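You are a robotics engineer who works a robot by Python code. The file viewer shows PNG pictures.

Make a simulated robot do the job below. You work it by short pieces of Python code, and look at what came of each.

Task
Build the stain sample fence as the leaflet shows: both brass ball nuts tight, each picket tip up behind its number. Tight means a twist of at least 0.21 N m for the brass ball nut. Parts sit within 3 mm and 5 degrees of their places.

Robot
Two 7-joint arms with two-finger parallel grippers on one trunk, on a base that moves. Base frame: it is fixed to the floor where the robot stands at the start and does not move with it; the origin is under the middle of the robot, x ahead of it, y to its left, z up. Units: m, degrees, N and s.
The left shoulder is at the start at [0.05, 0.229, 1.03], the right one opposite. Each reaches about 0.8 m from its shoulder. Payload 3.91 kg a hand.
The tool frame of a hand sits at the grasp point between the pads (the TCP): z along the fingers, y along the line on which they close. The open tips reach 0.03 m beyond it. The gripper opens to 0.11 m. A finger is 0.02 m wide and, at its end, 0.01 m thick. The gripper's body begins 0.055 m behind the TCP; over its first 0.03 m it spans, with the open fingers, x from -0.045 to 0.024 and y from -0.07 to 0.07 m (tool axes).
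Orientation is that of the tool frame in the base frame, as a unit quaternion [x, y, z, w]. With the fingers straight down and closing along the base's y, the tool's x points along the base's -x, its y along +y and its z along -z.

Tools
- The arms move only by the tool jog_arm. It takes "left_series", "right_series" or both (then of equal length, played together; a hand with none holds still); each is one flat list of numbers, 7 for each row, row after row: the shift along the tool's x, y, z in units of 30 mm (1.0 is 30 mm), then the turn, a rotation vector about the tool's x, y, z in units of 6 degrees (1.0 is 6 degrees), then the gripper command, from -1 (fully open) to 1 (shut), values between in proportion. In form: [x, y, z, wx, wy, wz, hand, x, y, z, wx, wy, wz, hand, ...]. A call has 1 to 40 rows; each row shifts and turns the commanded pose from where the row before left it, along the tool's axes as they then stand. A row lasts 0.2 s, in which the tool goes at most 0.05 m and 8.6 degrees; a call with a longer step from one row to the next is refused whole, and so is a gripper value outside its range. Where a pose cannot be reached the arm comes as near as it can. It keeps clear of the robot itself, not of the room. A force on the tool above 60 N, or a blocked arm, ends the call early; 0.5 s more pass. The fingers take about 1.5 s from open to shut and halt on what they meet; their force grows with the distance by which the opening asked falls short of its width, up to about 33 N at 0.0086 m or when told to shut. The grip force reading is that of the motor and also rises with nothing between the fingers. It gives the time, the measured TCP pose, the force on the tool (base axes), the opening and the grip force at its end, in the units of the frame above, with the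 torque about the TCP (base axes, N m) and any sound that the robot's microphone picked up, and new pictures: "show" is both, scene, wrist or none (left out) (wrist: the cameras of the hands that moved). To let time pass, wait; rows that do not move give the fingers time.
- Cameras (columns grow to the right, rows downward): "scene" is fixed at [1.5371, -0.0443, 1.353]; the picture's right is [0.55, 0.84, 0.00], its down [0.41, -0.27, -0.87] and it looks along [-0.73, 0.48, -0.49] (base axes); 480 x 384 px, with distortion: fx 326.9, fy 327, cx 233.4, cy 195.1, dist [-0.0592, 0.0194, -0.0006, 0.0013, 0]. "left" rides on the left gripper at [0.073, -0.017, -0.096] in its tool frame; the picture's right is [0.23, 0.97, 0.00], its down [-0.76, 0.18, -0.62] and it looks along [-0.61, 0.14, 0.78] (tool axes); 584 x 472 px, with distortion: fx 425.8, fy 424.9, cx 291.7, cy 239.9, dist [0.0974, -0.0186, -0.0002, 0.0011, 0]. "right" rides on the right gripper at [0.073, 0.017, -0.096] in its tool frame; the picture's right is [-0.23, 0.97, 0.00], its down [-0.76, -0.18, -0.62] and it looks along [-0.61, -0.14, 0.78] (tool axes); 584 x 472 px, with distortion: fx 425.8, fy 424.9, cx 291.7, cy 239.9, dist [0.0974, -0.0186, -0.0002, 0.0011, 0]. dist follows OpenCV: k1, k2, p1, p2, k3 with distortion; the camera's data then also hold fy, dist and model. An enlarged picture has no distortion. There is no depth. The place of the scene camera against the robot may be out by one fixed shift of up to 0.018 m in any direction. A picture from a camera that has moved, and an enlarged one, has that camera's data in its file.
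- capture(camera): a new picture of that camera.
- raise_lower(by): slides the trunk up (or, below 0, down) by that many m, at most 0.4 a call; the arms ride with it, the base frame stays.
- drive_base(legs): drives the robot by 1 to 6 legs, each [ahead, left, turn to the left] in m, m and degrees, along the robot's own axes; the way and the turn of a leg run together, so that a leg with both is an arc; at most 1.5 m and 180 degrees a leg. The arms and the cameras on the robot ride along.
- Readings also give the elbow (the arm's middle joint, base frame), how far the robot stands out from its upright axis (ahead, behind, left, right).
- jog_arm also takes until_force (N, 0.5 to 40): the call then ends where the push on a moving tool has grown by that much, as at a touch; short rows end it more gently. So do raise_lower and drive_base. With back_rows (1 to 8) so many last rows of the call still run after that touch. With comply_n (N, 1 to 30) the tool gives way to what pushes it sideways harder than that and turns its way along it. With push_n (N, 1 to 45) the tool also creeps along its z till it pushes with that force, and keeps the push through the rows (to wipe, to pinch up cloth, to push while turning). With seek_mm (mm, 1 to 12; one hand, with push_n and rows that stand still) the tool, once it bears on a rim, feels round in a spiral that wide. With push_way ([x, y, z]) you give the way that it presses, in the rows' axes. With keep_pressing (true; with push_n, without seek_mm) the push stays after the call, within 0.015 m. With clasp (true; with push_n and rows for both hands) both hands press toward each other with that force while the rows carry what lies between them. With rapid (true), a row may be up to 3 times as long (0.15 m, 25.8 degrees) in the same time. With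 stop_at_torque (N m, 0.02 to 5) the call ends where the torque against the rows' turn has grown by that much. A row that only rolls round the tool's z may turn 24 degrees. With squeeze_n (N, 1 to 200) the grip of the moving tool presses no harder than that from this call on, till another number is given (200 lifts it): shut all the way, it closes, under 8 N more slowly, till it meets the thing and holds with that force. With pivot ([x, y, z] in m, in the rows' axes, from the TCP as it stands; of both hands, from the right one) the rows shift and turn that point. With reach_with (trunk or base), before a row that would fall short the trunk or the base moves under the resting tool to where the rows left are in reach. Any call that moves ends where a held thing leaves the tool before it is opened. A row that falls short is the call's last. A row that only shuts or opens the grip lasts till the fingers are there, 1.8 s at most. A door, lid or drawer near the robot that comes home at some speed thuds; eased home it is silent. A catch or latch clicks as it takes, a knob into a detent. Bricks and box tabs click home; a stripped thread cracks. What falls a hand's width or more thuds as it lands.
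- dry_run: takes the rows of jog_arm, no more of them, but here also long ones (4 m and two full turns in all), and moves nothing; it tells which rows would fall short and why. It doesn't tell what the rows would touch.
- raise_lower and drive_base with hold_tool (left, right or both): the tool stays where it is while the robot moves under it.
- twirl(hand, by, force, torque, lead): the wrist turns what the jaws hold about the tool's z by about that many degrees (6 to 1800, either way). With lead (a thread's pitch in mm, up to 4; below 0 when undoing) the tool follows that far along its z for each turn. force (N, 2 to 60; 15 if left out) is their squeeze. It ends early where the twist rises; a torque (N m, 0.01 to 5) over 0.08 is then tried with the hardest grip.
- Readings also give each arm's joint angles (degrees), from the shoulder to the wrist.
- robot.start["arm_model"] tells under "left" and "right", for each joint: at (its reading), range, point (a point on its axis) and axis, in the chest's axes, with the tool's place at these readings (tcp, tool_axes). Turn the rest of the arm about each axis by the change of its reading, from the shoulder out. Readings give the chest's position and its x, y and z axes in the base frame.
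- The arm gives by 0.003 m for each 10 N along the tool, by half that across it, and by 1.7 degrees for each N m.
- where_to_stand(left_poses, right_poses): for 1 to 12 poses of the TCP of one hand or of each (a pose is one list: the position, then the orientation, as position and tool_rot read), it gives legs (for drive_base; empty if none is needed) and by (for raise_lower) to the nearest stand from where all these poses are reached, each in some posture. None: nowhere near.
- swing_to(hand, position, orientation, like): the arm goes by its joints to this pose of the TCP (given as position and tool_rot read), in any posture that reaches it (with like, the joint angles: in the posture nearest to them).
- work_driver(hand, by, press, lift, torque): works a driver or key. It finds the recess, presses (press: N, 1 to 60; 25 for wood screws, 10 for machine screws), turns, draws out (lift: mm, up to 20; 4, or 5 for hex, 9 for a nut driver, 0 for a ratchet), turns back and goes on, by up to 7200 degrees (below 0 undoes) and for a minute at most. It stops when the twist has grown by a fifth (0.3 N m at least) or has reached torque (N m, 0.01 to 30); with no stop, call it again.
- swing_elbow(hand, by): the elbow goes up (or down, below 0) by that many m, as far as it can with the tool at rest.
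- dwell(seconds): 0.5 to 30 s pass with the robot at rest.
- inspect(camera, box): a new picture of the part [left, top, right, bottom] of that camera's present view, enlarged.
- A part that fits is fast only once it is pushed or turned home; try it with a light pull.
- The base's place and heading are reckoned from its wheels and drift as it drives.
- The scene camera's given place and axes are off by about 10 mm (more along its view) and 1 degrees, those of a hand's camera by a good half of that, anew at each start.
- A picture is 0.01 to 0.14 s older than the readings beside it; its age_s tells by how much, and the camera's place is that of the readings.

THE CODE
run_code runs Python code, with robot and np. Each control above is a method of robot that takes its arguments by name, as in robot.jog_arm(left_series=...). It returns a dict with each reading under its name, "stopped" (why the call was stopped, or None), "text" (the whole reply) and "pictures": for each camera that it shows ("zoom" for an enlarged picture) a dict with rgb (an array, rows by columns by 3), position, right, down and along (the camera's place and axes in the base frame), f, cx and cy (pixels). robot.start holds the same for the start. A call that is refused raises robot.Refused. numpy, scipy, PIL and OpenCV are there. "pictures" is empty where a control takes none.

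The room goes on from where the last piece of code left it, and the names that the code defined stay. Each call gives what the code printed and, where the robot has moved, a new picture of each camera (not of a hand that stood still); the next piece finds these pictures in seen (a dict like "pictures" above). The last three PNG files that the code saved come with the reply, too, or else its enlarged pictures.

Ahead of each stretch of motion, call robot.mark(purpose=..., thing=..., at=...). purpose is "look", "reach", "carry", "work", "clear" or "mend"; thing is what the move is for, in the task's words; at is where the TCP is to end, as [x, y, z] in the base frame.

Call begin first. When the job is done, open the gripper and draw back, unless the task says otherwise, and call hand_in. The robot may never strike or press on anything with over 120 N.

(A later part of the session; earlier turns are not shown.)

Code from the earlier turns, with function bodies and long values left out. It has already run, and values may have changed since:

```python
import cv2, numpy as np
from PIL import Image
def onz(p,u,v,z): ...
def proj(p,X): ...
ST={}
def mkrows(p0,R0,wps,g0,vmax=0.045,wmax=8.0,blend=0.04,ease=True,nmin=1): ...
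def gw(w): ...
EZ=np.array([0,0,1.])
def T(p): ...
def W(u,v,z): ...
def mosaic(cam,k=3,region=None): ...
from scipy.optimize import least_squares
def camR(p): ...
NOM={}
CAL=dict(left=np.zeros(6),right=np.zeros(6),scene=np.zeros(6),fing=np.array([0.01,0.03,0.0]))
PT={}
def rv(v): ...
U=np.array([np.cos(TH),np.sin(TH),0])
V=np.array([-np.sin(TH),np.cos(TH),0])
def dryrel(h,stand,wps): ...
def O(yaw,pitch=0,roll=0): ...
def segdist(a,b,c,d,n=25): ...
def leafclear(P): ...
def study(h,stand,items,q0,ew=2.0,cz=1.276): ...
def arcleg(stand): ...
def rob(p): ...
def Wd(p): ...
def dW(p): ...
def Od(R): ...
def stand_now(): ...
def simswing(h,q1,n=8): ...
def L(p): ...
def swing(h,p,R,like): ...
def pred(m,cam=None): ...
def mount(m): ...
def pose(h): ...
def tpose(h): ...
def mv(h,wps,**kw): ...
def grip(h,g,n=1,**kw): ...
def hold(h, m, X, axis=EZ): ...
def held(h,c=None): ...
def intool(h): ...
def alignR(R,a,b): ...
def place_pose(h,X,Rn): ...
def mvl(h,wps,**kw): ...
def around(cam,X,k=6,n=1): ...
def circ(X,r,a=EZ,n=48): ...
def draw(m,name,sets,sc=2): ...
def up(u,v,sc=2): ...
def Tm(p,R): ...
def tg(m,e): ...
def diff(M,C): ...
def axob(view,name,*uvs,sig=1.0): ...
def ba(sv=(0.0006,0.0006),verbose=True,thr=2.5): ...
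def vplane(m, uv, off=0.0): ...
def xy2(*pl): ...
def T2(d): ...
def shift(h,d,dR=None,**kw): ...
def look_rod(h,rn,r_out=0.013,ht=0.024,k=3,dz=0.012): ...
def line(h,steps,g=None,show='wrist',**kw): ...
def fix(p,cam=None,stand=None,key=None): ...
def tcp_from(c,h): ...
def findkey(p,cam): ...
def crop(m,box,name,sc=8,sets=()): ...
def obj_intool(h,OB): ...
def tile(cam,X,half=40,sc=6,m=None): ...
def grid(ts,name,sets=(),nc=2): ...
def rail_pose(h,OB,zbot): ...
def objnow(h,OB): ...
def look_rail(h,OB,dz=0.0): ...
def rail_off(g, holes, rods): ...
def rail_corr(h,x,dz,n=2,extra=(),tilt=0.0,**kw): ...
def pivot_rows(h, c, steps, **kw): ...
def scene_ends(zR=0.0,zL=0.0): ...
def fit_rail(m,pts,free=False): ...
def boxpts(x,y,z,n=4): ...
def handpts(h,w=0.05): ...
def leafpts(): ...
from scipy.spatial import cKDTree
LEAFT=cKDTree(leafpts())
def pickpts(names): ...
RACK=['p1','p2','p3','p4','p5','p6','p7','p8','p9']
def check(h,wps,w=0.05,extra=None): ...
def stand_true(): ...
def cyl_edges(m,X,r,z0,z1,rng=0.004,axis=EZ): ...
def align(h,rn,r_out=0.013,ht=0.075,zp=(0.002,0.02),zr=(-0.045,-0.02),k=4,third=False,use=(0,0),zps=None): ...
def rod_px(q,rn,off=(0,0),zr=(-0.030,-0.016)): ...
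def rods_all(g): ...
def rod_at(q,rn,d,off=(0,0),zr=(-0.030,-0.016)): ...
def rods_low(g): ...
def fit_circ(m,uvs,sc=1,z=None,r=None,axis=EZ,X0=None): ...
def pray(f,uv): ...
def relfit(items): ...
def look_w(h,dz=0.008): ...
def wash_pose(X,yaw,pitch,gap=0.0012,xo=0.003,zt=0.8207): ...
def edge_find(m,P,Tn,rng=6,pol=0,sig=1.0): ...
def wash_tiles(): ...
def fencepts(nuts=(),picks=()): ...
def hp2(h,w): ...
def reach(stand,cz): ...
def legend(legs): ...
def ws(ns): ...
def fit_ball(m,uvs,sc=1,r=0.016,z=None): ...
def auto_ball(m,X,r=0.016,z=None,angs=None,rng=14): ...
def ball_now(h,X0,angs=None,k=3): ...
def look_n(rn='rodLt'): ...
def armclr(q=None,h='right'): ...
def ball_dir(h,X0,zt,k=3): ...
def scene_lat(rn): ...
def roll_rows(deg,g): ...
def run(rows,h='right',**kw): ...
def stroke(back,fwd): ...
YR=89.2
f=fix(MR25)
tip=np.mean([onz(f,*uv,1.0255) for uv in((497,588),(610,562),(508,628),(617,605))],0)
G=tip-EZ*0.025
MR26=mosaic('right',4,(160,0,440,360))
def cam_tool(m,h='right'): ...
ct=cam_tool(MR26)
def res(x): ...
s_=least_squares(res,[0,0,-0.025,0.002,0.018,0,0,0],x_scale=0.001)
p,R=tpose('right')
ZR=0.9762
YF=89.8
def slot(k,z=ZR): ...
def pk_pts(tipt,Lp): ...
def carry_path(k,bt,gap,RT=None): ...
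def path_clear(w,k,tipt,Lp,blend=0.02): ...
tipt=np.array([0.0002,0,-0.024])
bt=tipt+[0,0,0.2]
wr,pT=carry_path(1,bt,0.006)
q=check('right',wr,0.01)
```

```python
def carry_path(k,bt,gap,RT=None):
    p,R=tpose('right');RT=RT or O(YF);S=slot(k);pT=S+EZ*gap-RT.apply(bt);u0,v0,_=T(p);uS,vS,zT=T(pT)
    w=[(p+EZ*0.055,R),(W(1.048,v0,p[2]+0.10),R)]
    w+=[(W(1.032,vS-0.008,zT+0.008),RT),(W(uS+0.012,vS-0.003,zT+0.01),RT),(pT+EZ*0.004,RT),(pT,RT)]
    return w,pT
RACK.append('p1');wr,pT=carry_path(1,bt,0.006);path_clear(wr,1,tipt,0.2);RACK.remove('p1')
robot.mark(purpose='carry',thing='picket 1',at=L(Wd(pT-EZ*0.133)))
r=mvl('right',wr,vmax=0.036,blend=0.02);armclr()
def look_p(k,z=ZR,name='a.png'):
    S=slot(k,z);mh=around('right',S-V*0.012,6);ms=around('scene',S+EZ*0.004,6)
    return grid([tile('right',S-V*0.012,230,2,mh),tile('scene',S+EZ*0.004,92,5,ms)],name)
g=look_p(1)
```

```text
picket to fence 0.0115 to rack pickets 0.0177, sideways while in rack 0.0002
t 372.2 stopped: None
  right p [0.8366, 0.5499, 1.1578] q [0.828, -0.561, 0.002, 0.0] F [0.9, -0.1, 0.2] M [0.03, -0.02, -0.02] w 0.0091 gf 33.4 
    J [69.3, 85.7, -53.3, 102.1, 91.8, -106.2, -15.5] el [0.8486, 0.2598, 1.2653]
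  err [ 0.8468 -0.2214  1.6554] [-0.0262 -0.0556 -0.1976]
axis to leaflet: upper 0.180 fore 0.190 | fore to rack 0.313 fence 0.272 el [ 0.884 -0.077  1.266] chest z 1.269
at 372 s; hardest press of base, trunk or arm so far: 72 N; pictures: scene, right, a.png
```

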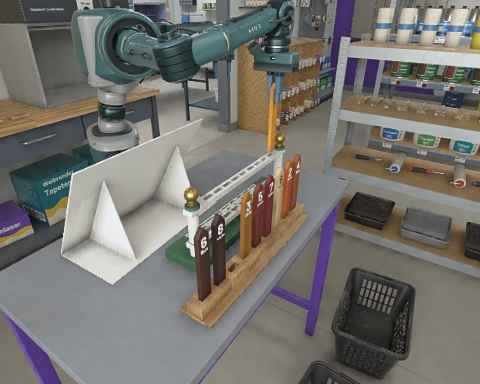

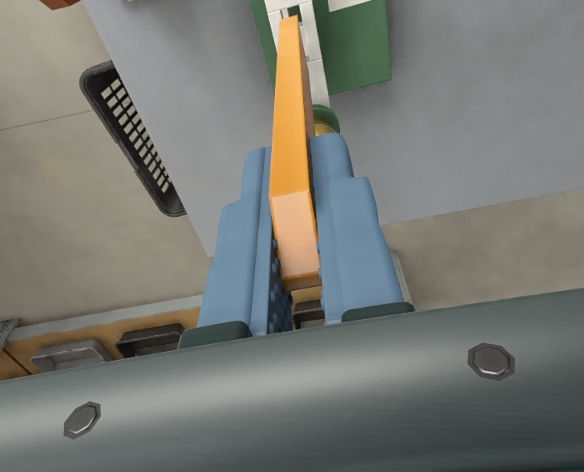

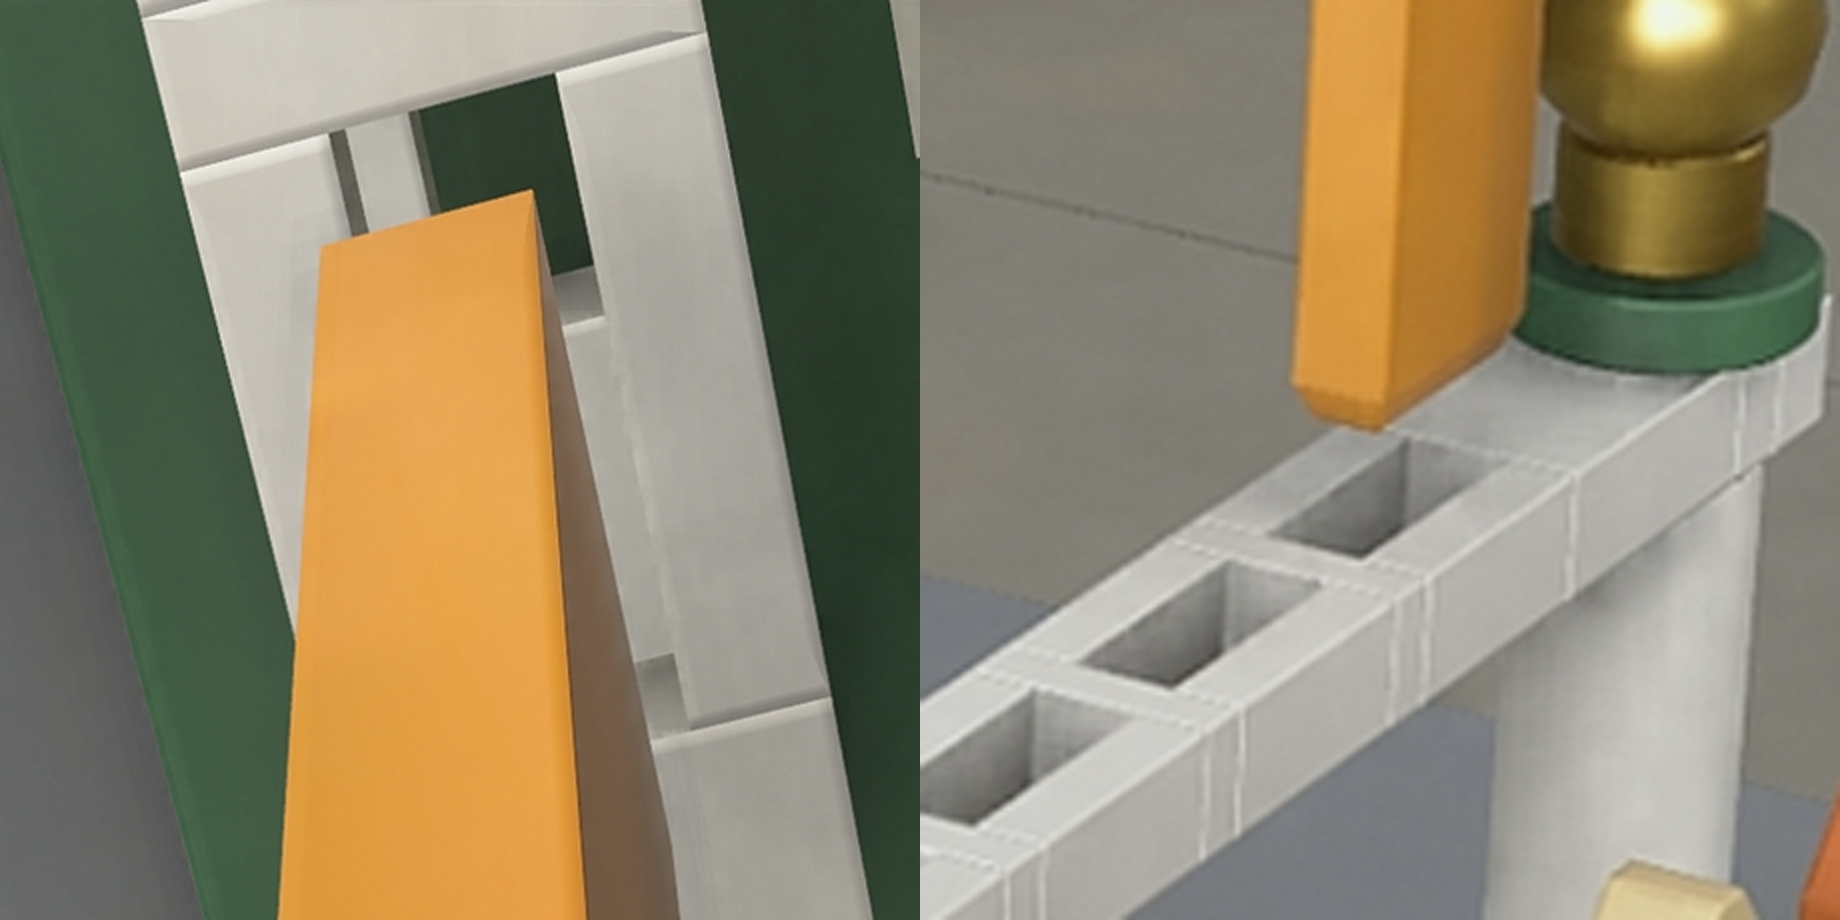

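```python
def mid(a,b): return ((a[0]+b[0])/2,(a[1]+b[1])/2)
S=slot(1);Sn=S-V*0.01555
Xn=relfit([(g[0],Sn,mid((329,132),(556,71)),mid((321,245),(532,189)),2),(g[1],Sn,mid((1267,535),(1363,559)),mid((1293,383),(1391,407)),1)])
print('near edge vs slot',(T(Xn+V*0.015)-T(S))*1000)
p,R=tpose('right');print('in tool',R.inv().apply(Xn-p)*1000,np.degrees((R*O(YF).inv()).as_rotvec()))
fh=fix(g[0]);fs=fix(g[1])
print('hand slot',[((T(onz(fh,*uv,ZR))-T(S))*1000).round(1) for uv in((329,132),(556,71),(691,730))])
print('scene slot',[((T(onz(fs,*uv,ZR))-T(S))*1000).round(1) for uv in((1267,535),(1363,559),(1407,437),(1508,460))])
print('scene picket',[((T(onz(fs,*uv,Xn[2]))-T(S))*1000).round(1) for uv in((1293,383),(1391,407),(1524,312))],[((T(onz(fs,*uv,Xn[2]-0.003))-T(S))*1000).round(1) for uv in((1313,415),(1383,432),(1503,345))])
ct=cam_tool(g[0]);a,b=[pray(dict(ct,cam='right'),uv) if False else camR(ct)@np.array([(uv[0]-ct['cx'])/ct['f'],(uv[1]-ct['cy'])/ct['f'],1]) for uv in((321,245),(532,189))]
for zt in(0.165,0.17,0.175): print(zt,[((ct['position']+d*(zt-ct['position'][2])/d[2])*1000).round(2) for d in(a,b)])
```

```text
res mm [0.04, 0.08]
near edge vs slot [ 1.1862  0.9506 15.7606]
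in tool [ 13.5898  -0.4569 167.9059] [-0.026  -0.0557 -0.1976]
hand slot [array([  5.4, -16.6,   0. ]), array([ -5.8, -16.5,   0. ]), array([-5.5, 14.8,  0. ])]
scene slot [array([ -5.6, -14. ,   0. ]), array([  5.2, -14.2,   0. ]), array([-6. , 16.2,  0. ]), array([ 5.4, 16.4,  0. ])]
scene picket [array([ -4.5, -12.4,  15.8]), array([  6.5, -12.6,  15.8]), array([ 5.8, 17. , 15.8])] [array([ -2.3, -12. ,  12.8]), array([  5.5, -12.1,  12.8]), array([ 4.8, 14.7, 12.8])]
0.165 [array([ 15.23,  -5.03, 165.  ]), array([ 15.22,   4.84, 165.  ])]
0.17 [array([ 14.2 ,  -5.38, 170.  ]), array([ 14.19,   4.68, 170.  ])]
0.175 [array([ 13.16,  -5.73, 175.  ]), array([ 13.15,   4.52, 175.  ])]
at 372 s; hardest press of base, trunk or arm so far: 72 N; pictures: none, as the robot has not moved
```

```python
st=[-0.0012*U-0.00095*V-0.004*EZ]+[-0.005*EZ]*19
r=line('right',st,until_force=5,show='none');print(T(np.array(ST['right_wrist_force'])),T(np.array(ST['right_moment'])))
g=look_p(1,0.8872);Image.fromarray(around('scene',slot(1,0.94),4)['rgb']).resize((960,768),Image.BICUBIC).save('b.png')
```

```text
t 376.7 stopped: None
  right p [0.8357, 0.5477, 1.0588] q [0.828, -0.561, 0.002, 0.0] F [0.2, -0.7, -1.2] M [0.02, 0.0, 0.0] w 0.0091 gf 33.0 
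    J [58.2, 88.2, -60.9, 104.4, 88.3, -87.7, -15.7] el [0.8478, 0.2502, 1.2641]
  moved [ -0.4  -1.4 -99.4] asked [ -1.2  -1.  -99. ] at [0.9812 0.1944 1.0605]
[-0.0818 -0.7234 -1.2   ] [ 0.0185 -0.0076  0.    ]
at 377 s; hardest press of base, trunk or arm so far: 72 N; pictures: scene, right, a.png, b.png
```

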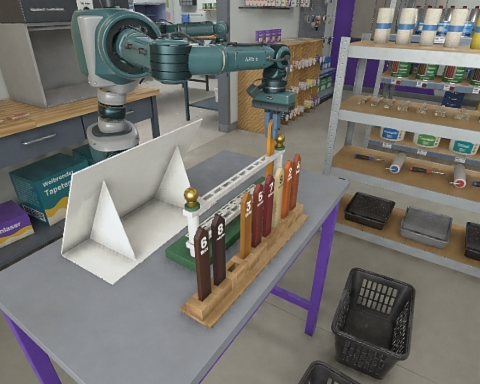

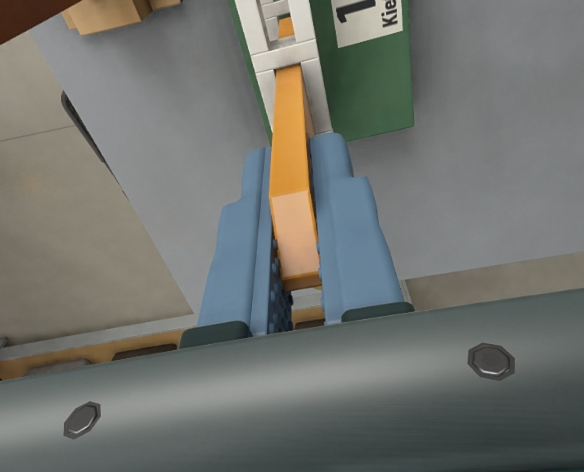

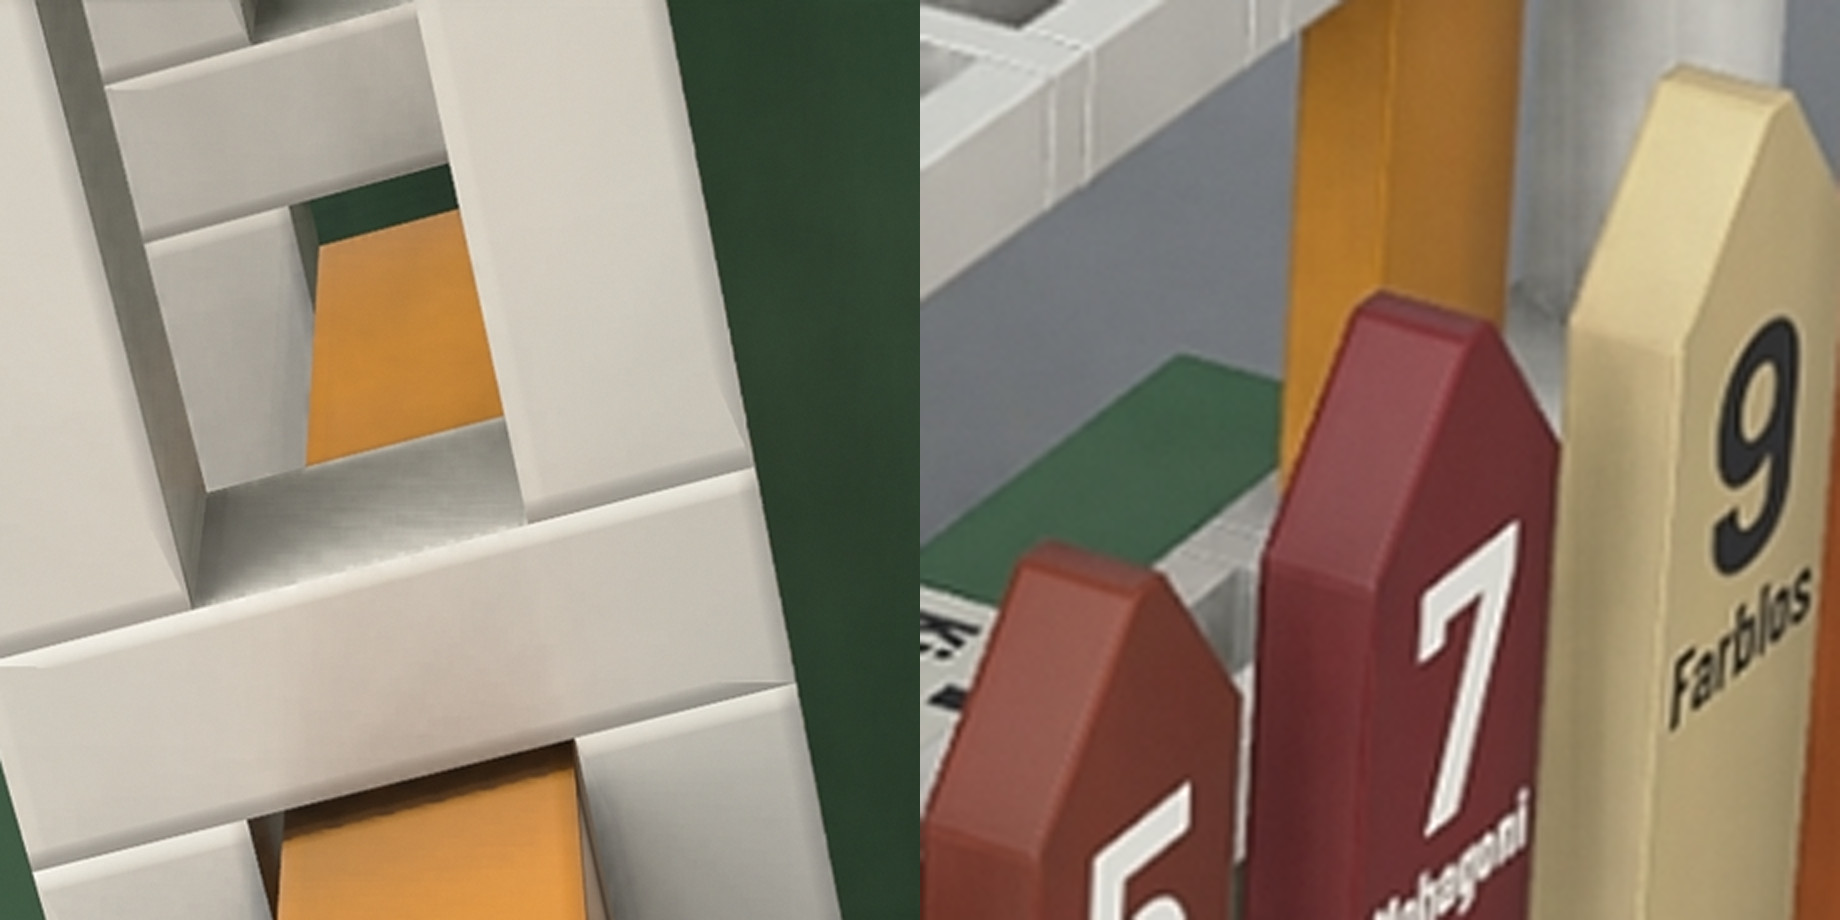

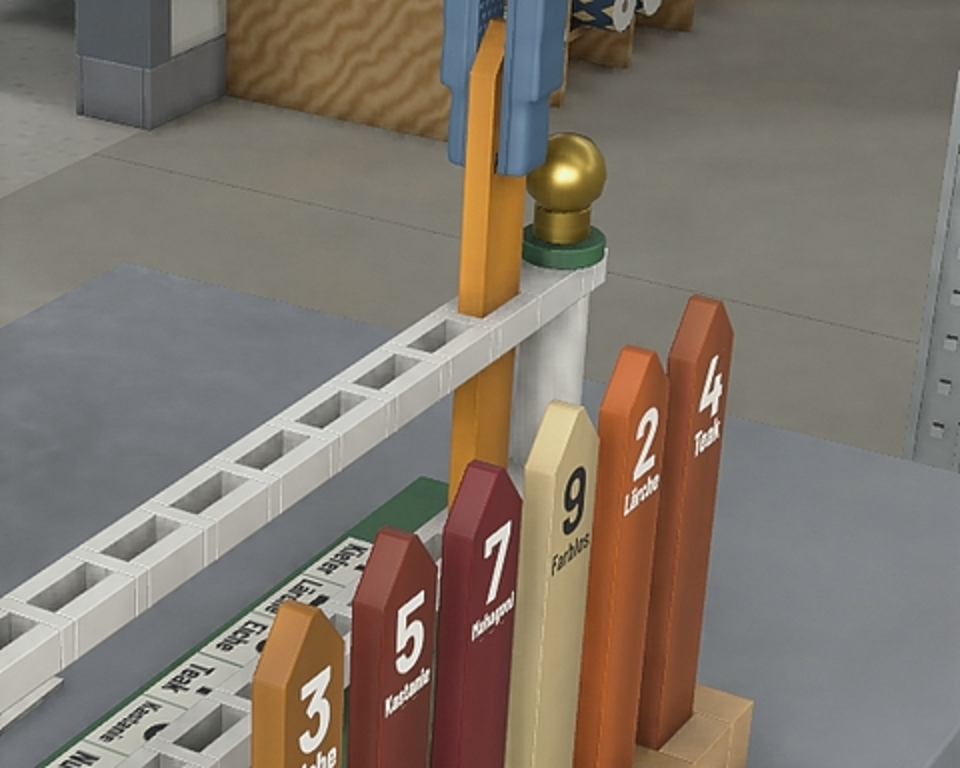

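```python
st=[0.0004*U-0.004*EZ]+[-0.005*EZ]*7+[-0.003*EZ,-0.002*EZ]
r=line('right',st,until_force=5,show='none');print(T(np.array(ST['right_wrist_force'])),T(np.array(ST['right_moment'])))
p,R=tpose('right');print('foot z',T(p+R.apply([0,0,0.171])))
m=around('scene',slot(1,0.93),3);draw(m,'b.png',[(np.array([slot(1,z) for z in(0.8495,1.0445)]),(255,0,0))],2)
```

```text
t 379.3 stopped: stopped in row 10 (right hand): the force on the tool changed by as much as was asked; the commanded pose now lies on the row's line, as far along as the tool got
  right p [0.8372, 0.5478, 1.0196] q [0.828, -0.561, 0.002, 0.0] F [-0.5, 1.0, 1.0] M [-0.01, -0.03, 0.0] w 0.0091 gf 33.2 
    J [54.1, 87.3, -63.5, 103.2, 86.2, -81.4, -15.8] el [0.8463, 0.2532, 1.2561]
  moved [ -0.5   0.8 -40.4] asked [  0.4  -0.  -44. ] at [0.9807 0.1952 1.0201]
[-0.0812  1.1151  1.    ] [-0.0207 -0.0239  0.    ]
foot z [0.9808 0.1949 0.8491]
at 379 s; hardest press of base, trunk or arm so far: 72 N; pictures: scene, right, b.png
```

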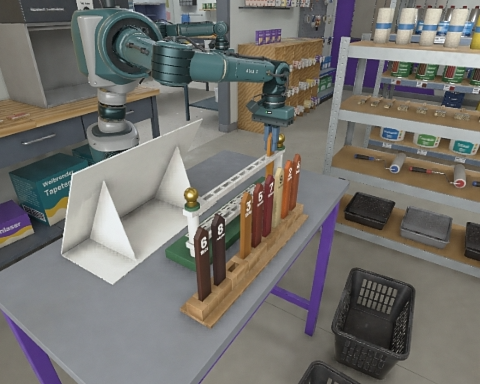

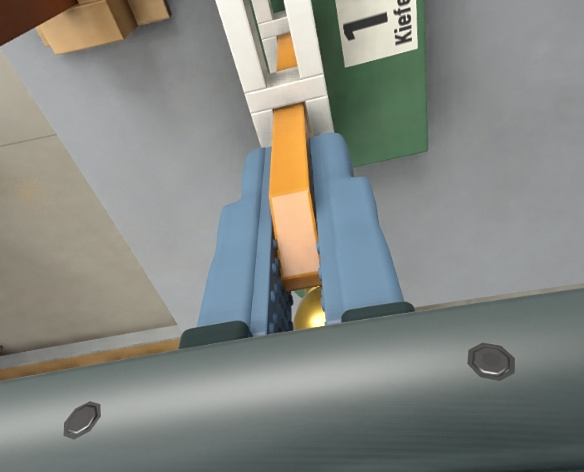

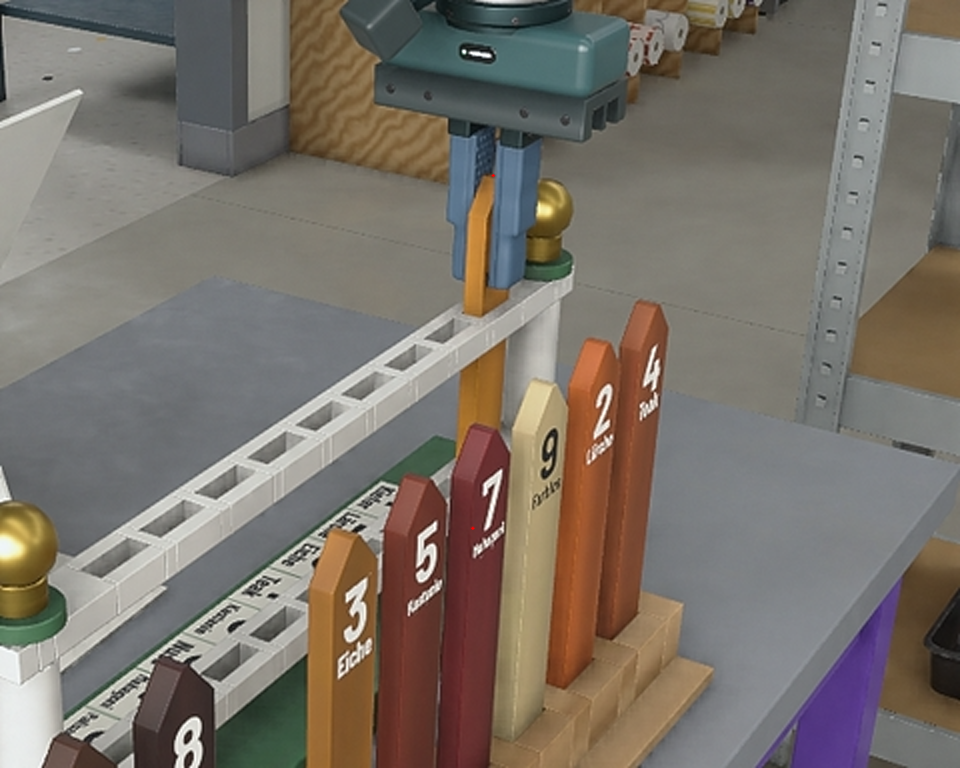

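```python
ORD=['p6','p8','p1','p3','p5','p7','p9','p2','p4']
def rack_tip(n):
    i=ORD.index(n)-2;return W(1.0852+i*0.00072,-0.1668+i*0.05,1.0243)
def seg(a,b,n=12):
    a,b=np.array(a,float),np.array(b,float);return np.linspace(a,b,n+2)[1:-1],np.tile((b-a)/np.linalg.norm(b-a),(n,1))
def top_model():
    t,hs,a=0.005,0.016,0.002
    S_=[seg((.015,-t,hs),(.015,-t,hs+.03)),seg((.015,t,hs),(.015,t,hs+.03)),seg((.015,-t,hs),(a,-t,0)),seg((.015,t,hs),(a,t,0)),seg((-a,-t,0),(-a,t,0),8),seg((a,-t,0),(a,t,0),6),seg((.015,-t,hs),(.015,t,hs),6)]
    return np.vstack([s[0] for s in S_]),np.vstack([s[1] for s in S_])
def grad_score(m,cam,P,Tn,shifts,sig=1.2):
    im=cv2.GaussianBlur(np.log(m['rgb'].astype(np.float32)+20),(0,0),sig);gx=cv2.Sobel(im,cv2.CV_32F,1,0)/8;gy=cv2.Sobel(im,cv2.CV_32F,0,1)/8
    uv0=proj(cam,P);t=proj(cam,P+Tn*1e-4)-uv0;t/=np.linalg.norm(t,axis=1)[:,None];n=np.c_[-t[:,1],t[:,0]]
    uv=proj(cam,(P[None]+shifts[:,None]).reshape(-1,3));mx=uv[:,0].reshape(len(shifts),-1).astype(np.float32);my=uv[:,1].reshape(len(shifts),-1).astype(np.float32)
    G_=cv2.remap(gx,mx,my,cv2.INTER_LINEAR)*n[None,:,0:1]+cv2.remap(gy,mx,my,cv2.INTER_LINEAR)*n[None,:,1:2]
    return np.sqrt(np.linalg.norm(G_,axis=2)).mean(1)
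def search(m,cam,P,Tn,c,e1,e2,r1,r2,step=0.00025):
    for k in range(2):
        a,b=np.meshgrid(np.arange(-r1,r1+1e-9,step),np.arange(-r2,r2+1e-9,step));sh=c+a.reshape(-1,1)*e1+b.reshape(-1,1)*e2
        sc=grad_score(m,cam,P,Tn,sh,2.0 if k==0 else 1.0);c=sh[sc.argmax()];
        if k==0: q=sc.max()/np.median(sc)
        r1=r2=step*1.5;step/=5
    return c,q
def overlay(m,cam,sets,sc=2):
    im=cv2.resize(m['rgb'],None,fx=sc,fy=sc,interpolation=cv2.INTER_CUBIC)
    for P,col in sets:
        for u,v in proj(cam,P): cv2.circle(im,(int(round(((u+.5)*sc-.5)*16)),int(round(((v+.5)*sc-.5)*16))),30,col,-1,cv2.LINE_AA,4)
    return im
def fit_top(name='a.png'):
    p,R=tpose('right');m=around('right',p+R.apply([0.01,0,-0.006]),2.6);ct=cam_tool(m);P,Tn=top_model()
    c,q=search(m,ct,P,Tn,np.array([0,0,p[2]-1.0243]),np.array([1.,0,0]),np.array([0,1.,0]),0.006,0.006)
    print('tip in tool',(c*1000).round(2),'quality %.2f'%q,'world',T(p+R.apply(c)).round(4));Image.fromarray(overlay(m,ct,[(P+c,(0,255,255))])).save(name);return c
def to_picket(k):
    p,R=tpose('right');n='p%d'%k;G=rack_tip(n)-EZ*0.024
    robot.mark(purpose='clear',thing='picket %d'%(k-1),at=L(Wd(p+EZ*0.065)))
    grip('right',gw(0.022),show='none')
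    robot.mark(purpose='reach',thing='picket %d'%k,at=L(Wd(G)))
    w=[(p+EZ*0.078,R,gw(0.03)),(G+EZ*0.095,O(YR),gw(0.036)),(G+EZ*0.03,O(YR)),(G,O(YR),gw(0.028))]
    rows,poses=mkrows(p,R,w,1,0.004,2,0.018);FTk=cKDTree(fencepts(('rodLt','rodRt'),range(1,k)));PKk=cKDTree(pickpts(RACK))
    print('clear: fence %.4f rack %.4f'%(min(FTk.query(pp+RR.apply(hp2('right',0.03)))[0].min() for pp,RR,_ in poses),min(PKk.query(pp+RR.apply(hp2('right',0.036)))[0].min() for pp,RR,_ in poses)))
    r=mvl('right',w,vmax=0.036,blend=0.018,show='none');armclr();return r
r=to_picket(2);c=fit_top()
```

```text
t 379.9 stopped: None
  right p [0.8372, 0.5478, 1.0196] q [0.828, -0.561, 0.002, 0.0] F [0.0, -0.3, 0.6] M [-0.01, 0.0, 0.03] w 0.022 gf 0.1 
    J [54.1, 87.3, -63.5, 103.2, 86.2, -81.4, -15.8] el [0.8463, 0.2532, 1.2561]
clear: fence 0.0096 rack 0.0115
t 382.4 stopped: None
  right p [0.9782, 0.4856, 0.998] q [0.825, -0.565, -0.001, 0.002] F [0.3, -0.1, -0.4] M [0.0, -0.05, -0.04] w 0.0279 gf 0.1 
    J [49.0, 92.5, -66.1, 79.2, 95.0, -73.8, -44.8] el [0.8455, 0.2306, 1.2681]
  err [ 0.4345  0.5112 -2.5359] [-0.1262  0.1411 -0.1484]
axis to leaflet: upper 0.185 fore 0.191 | fore to rack 0.164 fence 0.232 el [ 0.869 -0.106  1.272] chest z 1.269
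tip in tool [  0.98  -0.52 -26.54] quality 2.60 world [1.09   0.0826 1.0243]
at 382 s; hardest press of base, trunk or arm so far: 72 N; pictures: scene, right, a.png
```

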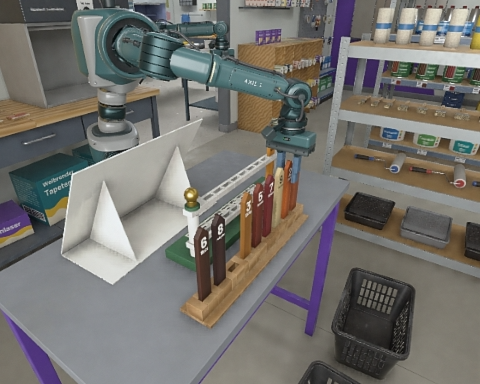

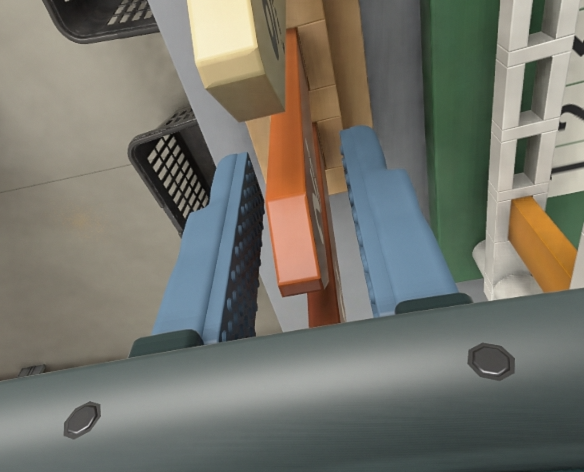

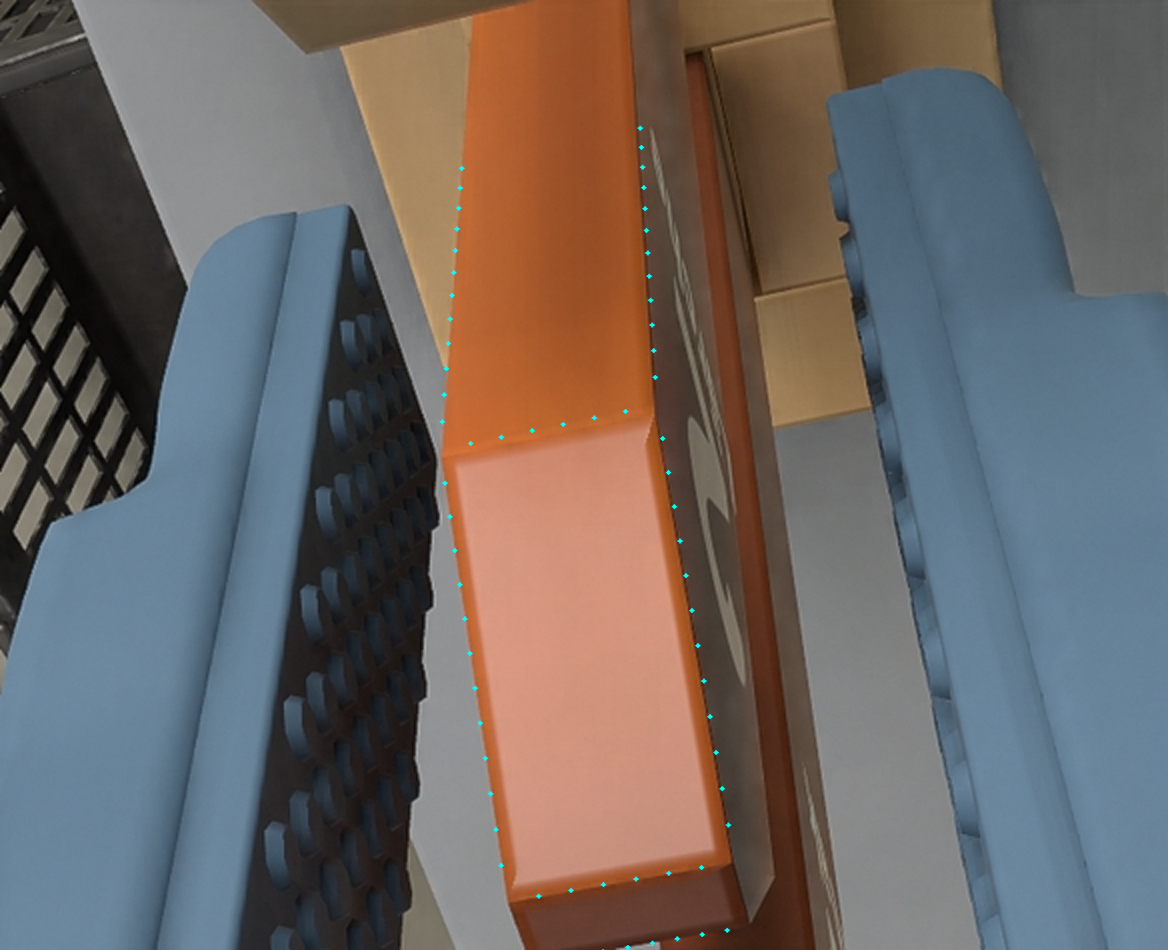

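```python
def carry_picket(k,c):
    grip('right',1,squeeze_n=200,show='none')
    tipt=np.array([c[0]*0.5,0,c[2]]);bt=tipt+[-0.0004,-0.0003,0.195]
    wr,pT=carry_path(k,bt,0.006);path_clear(wr,k,tipt,0.195);RACK.remove('p%d'%k)
    robot.mark(purpose='carry',thing='picket %d'%k,at=L(Wd(pT-EZ*0.133)))
    r=mvl('right',wr,vmax=0.036,blend=0.02,show='none');armclr();return bt
def slot_model(k,hand=True):
    S=slot(k);a,b,c=0.00555,0.01555,0.013;P=lambda u,v: S+U*u+V*v
    if hand: S_=[seg(P(-c,-0.022),P(-c,0.012),14),seg(P(c,-0.022),P(c,-0.008),10),seg(P(-a,-b),P(a,-b),10),seg(P(-a,-b),P(-a,-0.004),8),seg(P(-c,-b),P(-a,-b),4),seg(P(c,-b),P(a,-b),4)]
    else:
        S_=[seg(P(-c,-0.05),P(-c,-0.005),12),seg(P(c,-0.05)-EZ*0.014,P(c,0.02)-EZ*0.014,12),seg(P(-a,-b),P(a,-b),8),seg(P(a,-b),P(a,b),8),seg(P(-a,-b),P(-a,0),6)]
        if k<9: S_+=[seg(P(-a,-b-0.038),P(a,-b-0.038),6),seg(P(-a,b-0.038),P(a,b-0.038),6),seg(P(-a,-b-0.038),P(-a,b-0.038),8)]
    return np.vstack([s[0] for s in S_]),np.vstack([s[1] for s in S_])
def foot_meas(k,bt,name='a.png'):
    p,R=tpose('right');S=slot(k);mh=around('right',S-V*0.012,6);ms=around('scene',S+EZ*0.004,6);fh,fs=fix(mh),fix(ms)
    Ps,Ts=slot_model(k);ds,q1=search(mh,fh,Ps,Ts,np.zeros(3),U,V,0.004,0.004,0.0002)
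    Ps2,Ts2=slot_model(k,False);ds2,q2=search(ms,fs,Ps2,Ts2,np.zeros(3),U,V,0.002,0.003,0.0002)
    t=0.005;S_=[seg((.015,-t,0),(.015,-t,-.05)),seg((.015,t,0),(.015,t,-.05)),seg((.015,-t,0),(.015,t,0),16)];P=np.vstack([s[0] for s in S_]);Tn=np.vstack([s[1] for s in S_])
    ct=cam_tool(mh);c,q3=search(mh,ct,P,Tn,np.array([0,0,bt[2]-0.003]),np.array([1.,0,0]),np.array([0,1.,0]),0.005,0.003,0.0002)
    X=p+R.apply(c)-ds;d=p+R.apply(c+[0.015,0,0])-fh['position'];d/=-d[2]
    F=lambda u,v,z: U*u+V*v+EZ*z
    S_=[seg(F(-t,-.015,0),F(-t,-.015,.025),8),seg(F(t,.015,0),F(t,.015,.025),4),seg(F(t,-.015,0),F(t,-.015,.025),4),seg(F(-.0035,-.0135,-.003),F(.0035,-.0135,-.003),10),seg(F(.0035,-.0135,-.003),F(.0035,.0135,-.003),14)]
    P2=np.vstack([s[0] for s in S_]);T2_=np.vstack([s[1] for s in S_]);ts=np.arange(-0.005,0.00501,0.0002)
    sc=grad_score(ms,fs,P2,T2_,X+ds2+ts[:,None]*d,0.8);tb=ts[sc.argmax()];X2=X+tb*d
    print('slot shift hand',(T(ds)*1000).round(1),'scene',(T(ds2)*1000).round(1),'foot in tool',(c*1000).round(1),'q',np.round([q1,q2,q3],1),'ray step %.1f'%(tb*1000))
    o=T(X2)-T(S);o[2]-=0.003;print('OFFSET u,v,gap',(o*1000).round(2),'| hand tilt',np.degrees(T((R*O(YF).inv()).as_rotvec())).round(2))
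    a=overlay(mh,fh,[(Ps+ds,(255,0,0)),(p+R.apply(P+c),(0,255,255))],2)[:940,124:1044];qs=tile('scene',S+EZ*0.004,94,5,ms);b=overlay(qs,fix(qs),[(Ps2+ds2,(255,0,0)),(P2+X2+ds2,(0,255,255))],1)
    Image.fromarray(np.hstack([a,b])).save(name);return o
bt=carry_picket(2,np.array([0,0,-0.0255]));o=foot_meas(2,bt)
```

```text
t 383.1 stopped: None
  right p [0.9782, 0.4855, 0.9981] q [0.825, -0.565, 0.001, 0.0] F [1.3, 0.0, -0.7] M [0.07, -0.05, 0.0] w 0.0094 gf 33.5 
    J [48.9, 92.5, -66.1, 79.3, 94.9, -73.7, -44.7] el [0.8462, 0.2298, 1.2703]
picket to fence 0.0102 to rack pickets 0.0194, sideways while in rack 0.0000
t 385.3 stopped: None
  right p [0.8486, 0.5124, 1.1544] q [0.83, -0.558, -0.001, 0.0] F [0.4, -0.6, -1.7] M [0.0, -0.04, 0.0] w 0.0094 gf 33.5 
    J [59.9, 94.7, -47.5, 105.9, 95.9, -101.2, -19.4] el [0.842, 0.2178, 1.2813]
  err [-1.5562 -1.4875  2.0048] [0.1552 0.0261 0.1916]
axis to leaflet: upper 0.193 fore 0.200 | fore to rack 0.331 fence 0.286 el [ 0.862 -0.114  1.282] chest z 1.265
slot shift hand [ 0.1 -2.3  0. ] scene [-0.7  1.3  0. ] foot in tool [ -0.9  -0.3 166.5] q [6.7 1.2 4.1] ray step -0.2
OFFSET u,v,gap [-2.05  2.33  8.21] | hand tilt [ 0.15 -0.03  0.19]
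at 385 s; hardest press of base, trunk or arm so far: 72 N; pictures: scene, right, a.png
```

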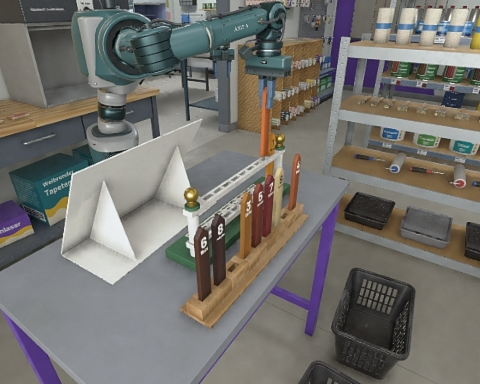

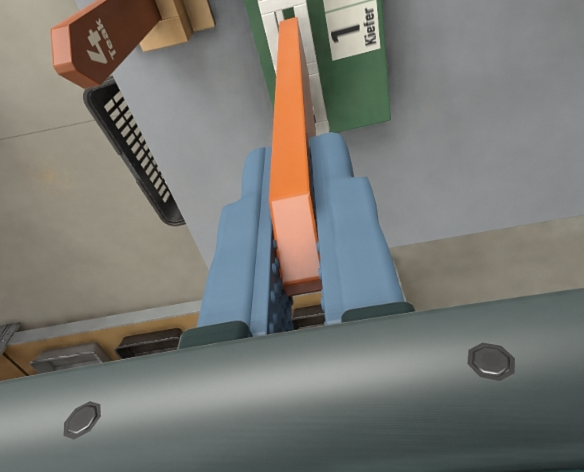

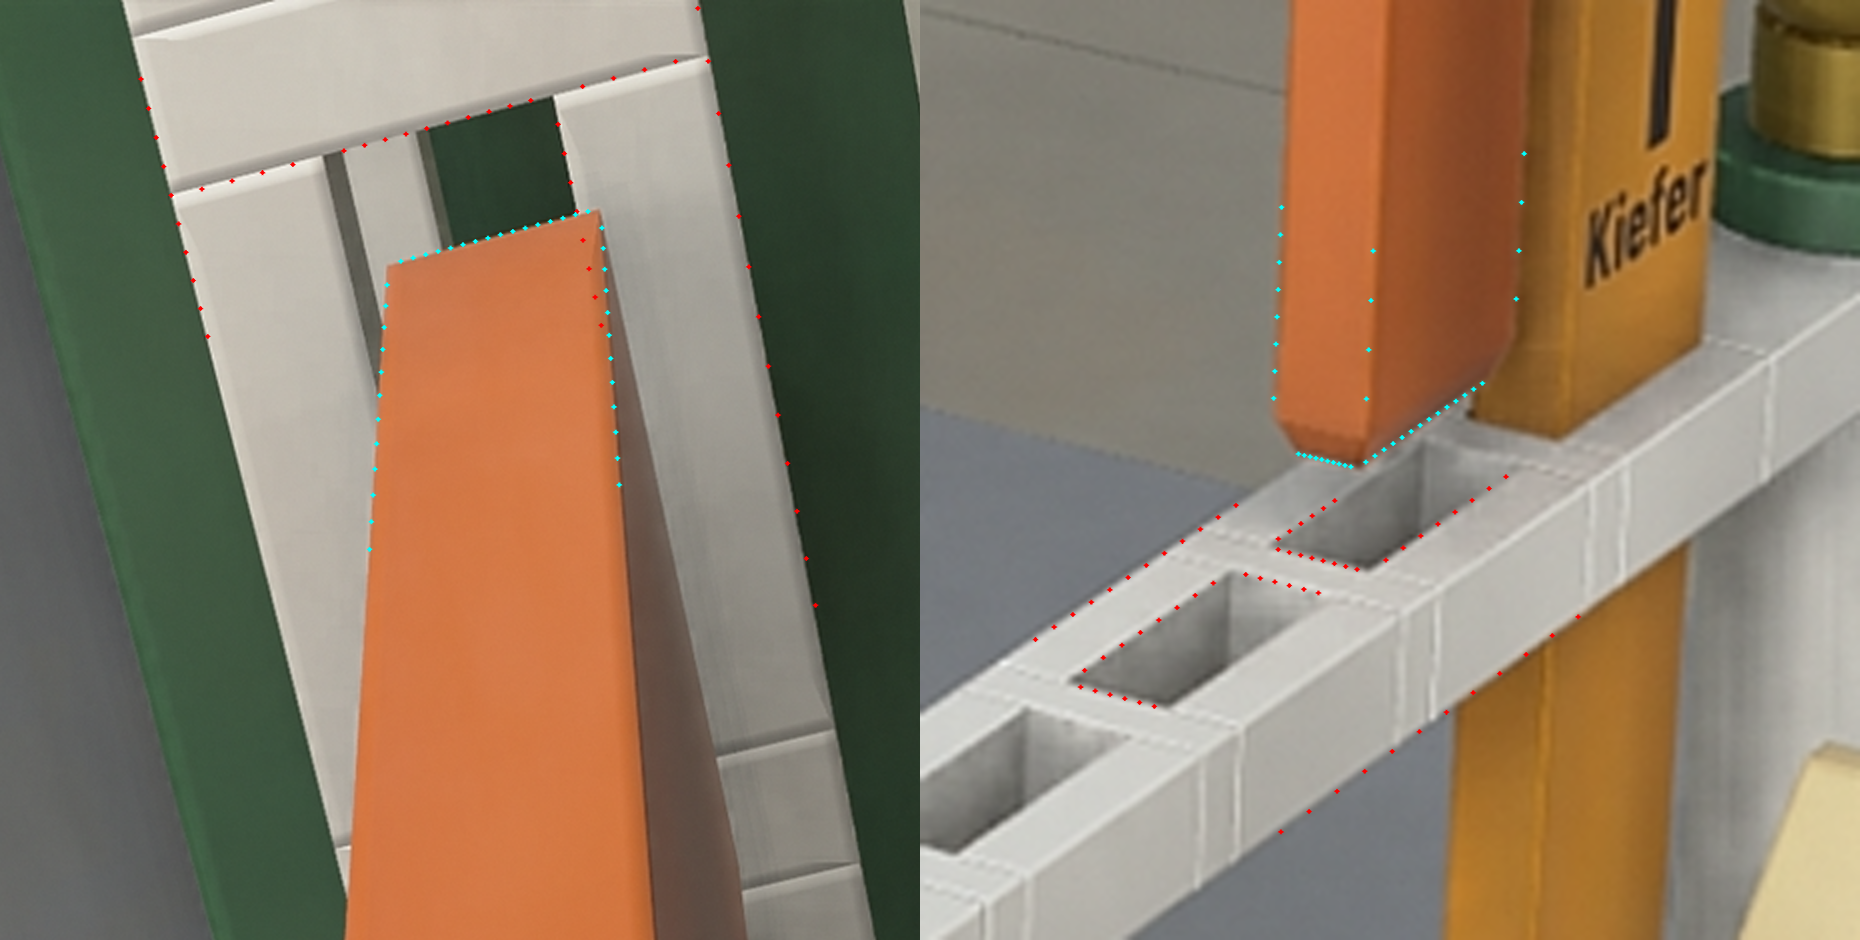

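```python
def insert(k,o,lean=(0,0)):
    d=-o[0]*U-o[1]*V;tot=o[2]+0.1267+0.003;n=int(np.ceil((tot-0.004)/0.005));e=(lean[0]*U+lean[1]*V)/n
    st=[d*0.75-0.0015*EZ,d*0.25-0.0025*EZ]+[e-EZ*(tot-0.004)/n]*n
    r=line('right',st,until_force=5,show='none');p,R=tpose('right');ft=T(p+R.apply(bt))
    print('F',T(np.array(ST['right_wrist_force'])).round(1),'M',T(np.array(ST['right_moment'])).round(2),'foot',ft.round(4));return ft
def fence_pic(k,name='b.png'):
    m=around('scene',slot(k,0.95),3);draw(m,name,[(np.array([slot(j,1.0445) for j in range(1,k+1)]),(255,0,0))],2)
ft=insert(2,o,(0,0.0006));fence_pic(2)
```

```text
t 391.8 stopped: stopped in row 29 (right hand): the force on the tool changed by as much as was asked; the commanded pose now lies on the row's line, as far along as the tool got
  right p [0.8509, 0.5126, 1.0179] q [0.83, -0.558, 0.0, 0.0] F [-1.6, 2.6, 0.7] M [0.11, 0.09, -0.02] w 0.0094 gf 33.6 
    J [47.8, 95.1, -61.3, 106.2, 89.6, -76.2, -19.9] el [0.8413, 0.2185, 1.2819]
  moved [   3.3   -1.  -135.4] asked [   2.1   -1.7 -137.9] at [0.9818 0.156  1.0183]
F [-0.5  3.   0.7] M [ 0.14  0.04 -0.02] foot [0.9825 0.1564 0.8488]
at 392 s; hardest press of base, trunk or arm so far: 72 N; pictures: scene, right, b.png
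```

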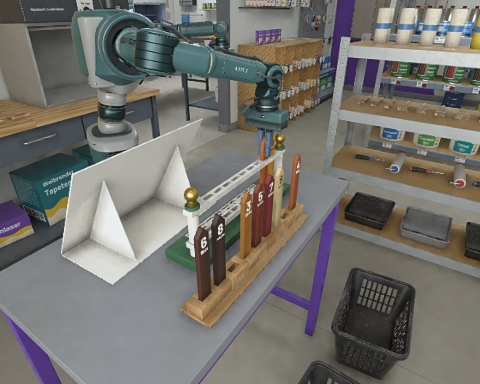

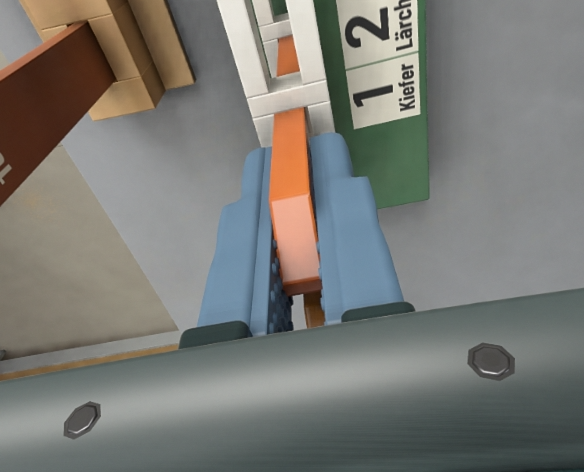

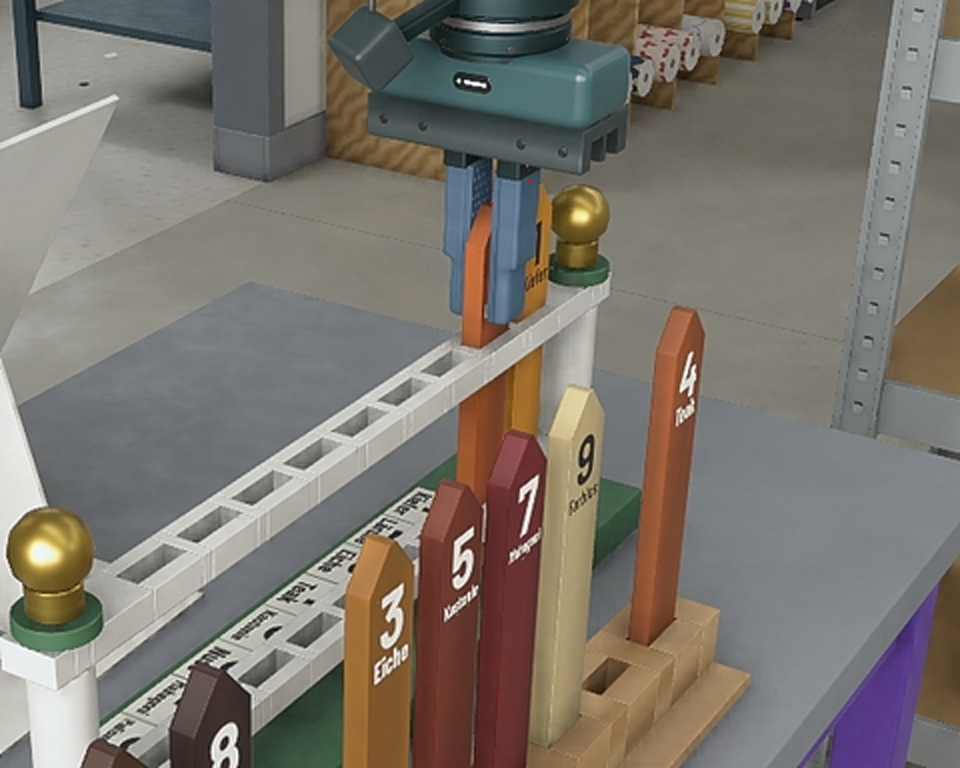

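```python
def fit_top(name='a.png'):
    p,R=tpose('right');m=around('right',p+R.apply([0.008,0,-0.011]),2.5);ct=cam_tool(m);P,Tn=top_model();best=None
    for dz in(-0.003,-0.002,-0.001,0,0.001,0.002,0.003):
        c,q=search(m,ct,P,Tn,np.array([0,0,p[2]-1.0243+dz]),np.array([1.,0,0]),np.array([0,1.,0]),0.006,0.006,0.0003)
        s=grad_score(m,ct,P,Tn,c[None],1.0)[0]*(1-(dz/0.003)**2*0.02)
        if best is None or s>best[0]: best=(s,c,q)
    s,c,q=best
    print('tip in tool',(c*1000).round(2),'quality %.2f'%q,'world',T(p+R.apply(c)).round(4));Image.fromarray(overlay(m,ct,[(P+c,(0,255,255))])).save(name);return c
r=to_picket(3);c=fit_top()
```

```text
t 392.6 stopped: None
  right p [0.8537, 0.5103, 1.0183] q [0.83, -0.558, 0.0, 0.0] F [-0.5, -0.1, 0.3] M [0.05, 0.03, -0.01] w 0.0223 gf 0.0 
    J [47.8, 95.2, -61.4, 106.1, 89.6, -76.1, -20.1] el [0.8466, 0.2202, 1.279]
clear: fence 0.0083 rack 0.0109
t 396.1 stopped: None
  right p [1.049, 0.2984, 1.0003] q [0.825, -0.565, -0.001, 0.003] F [0.2, 0.3, -0.1] M [-0.01, 0.0, -0.02] w 0.0279 gf 0.1 
    J [57.6, 109.8, -90.4, 71.3, 111.8, -65.3, -74.6] el [0.8197, 0.1515, 1.3135]
  err [-1.739   0.0782 -0.151 ] [-0.2473  0.3506 -0.1547]
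axis to leaflet: upper 0.221 fore 0.202 | fore to rack 0.165 fence 0.197 el [ 0.816 -0.168  1.311] chest z 1.264
tip in tool [  0.39  -1.95 -23.15] quality 2.94 world [ 1.0865 -0.1165  1.0233]
at 396 s; hardest press of base, trunk or arm so far: 72 N; pictures: scene, right, a.png
```

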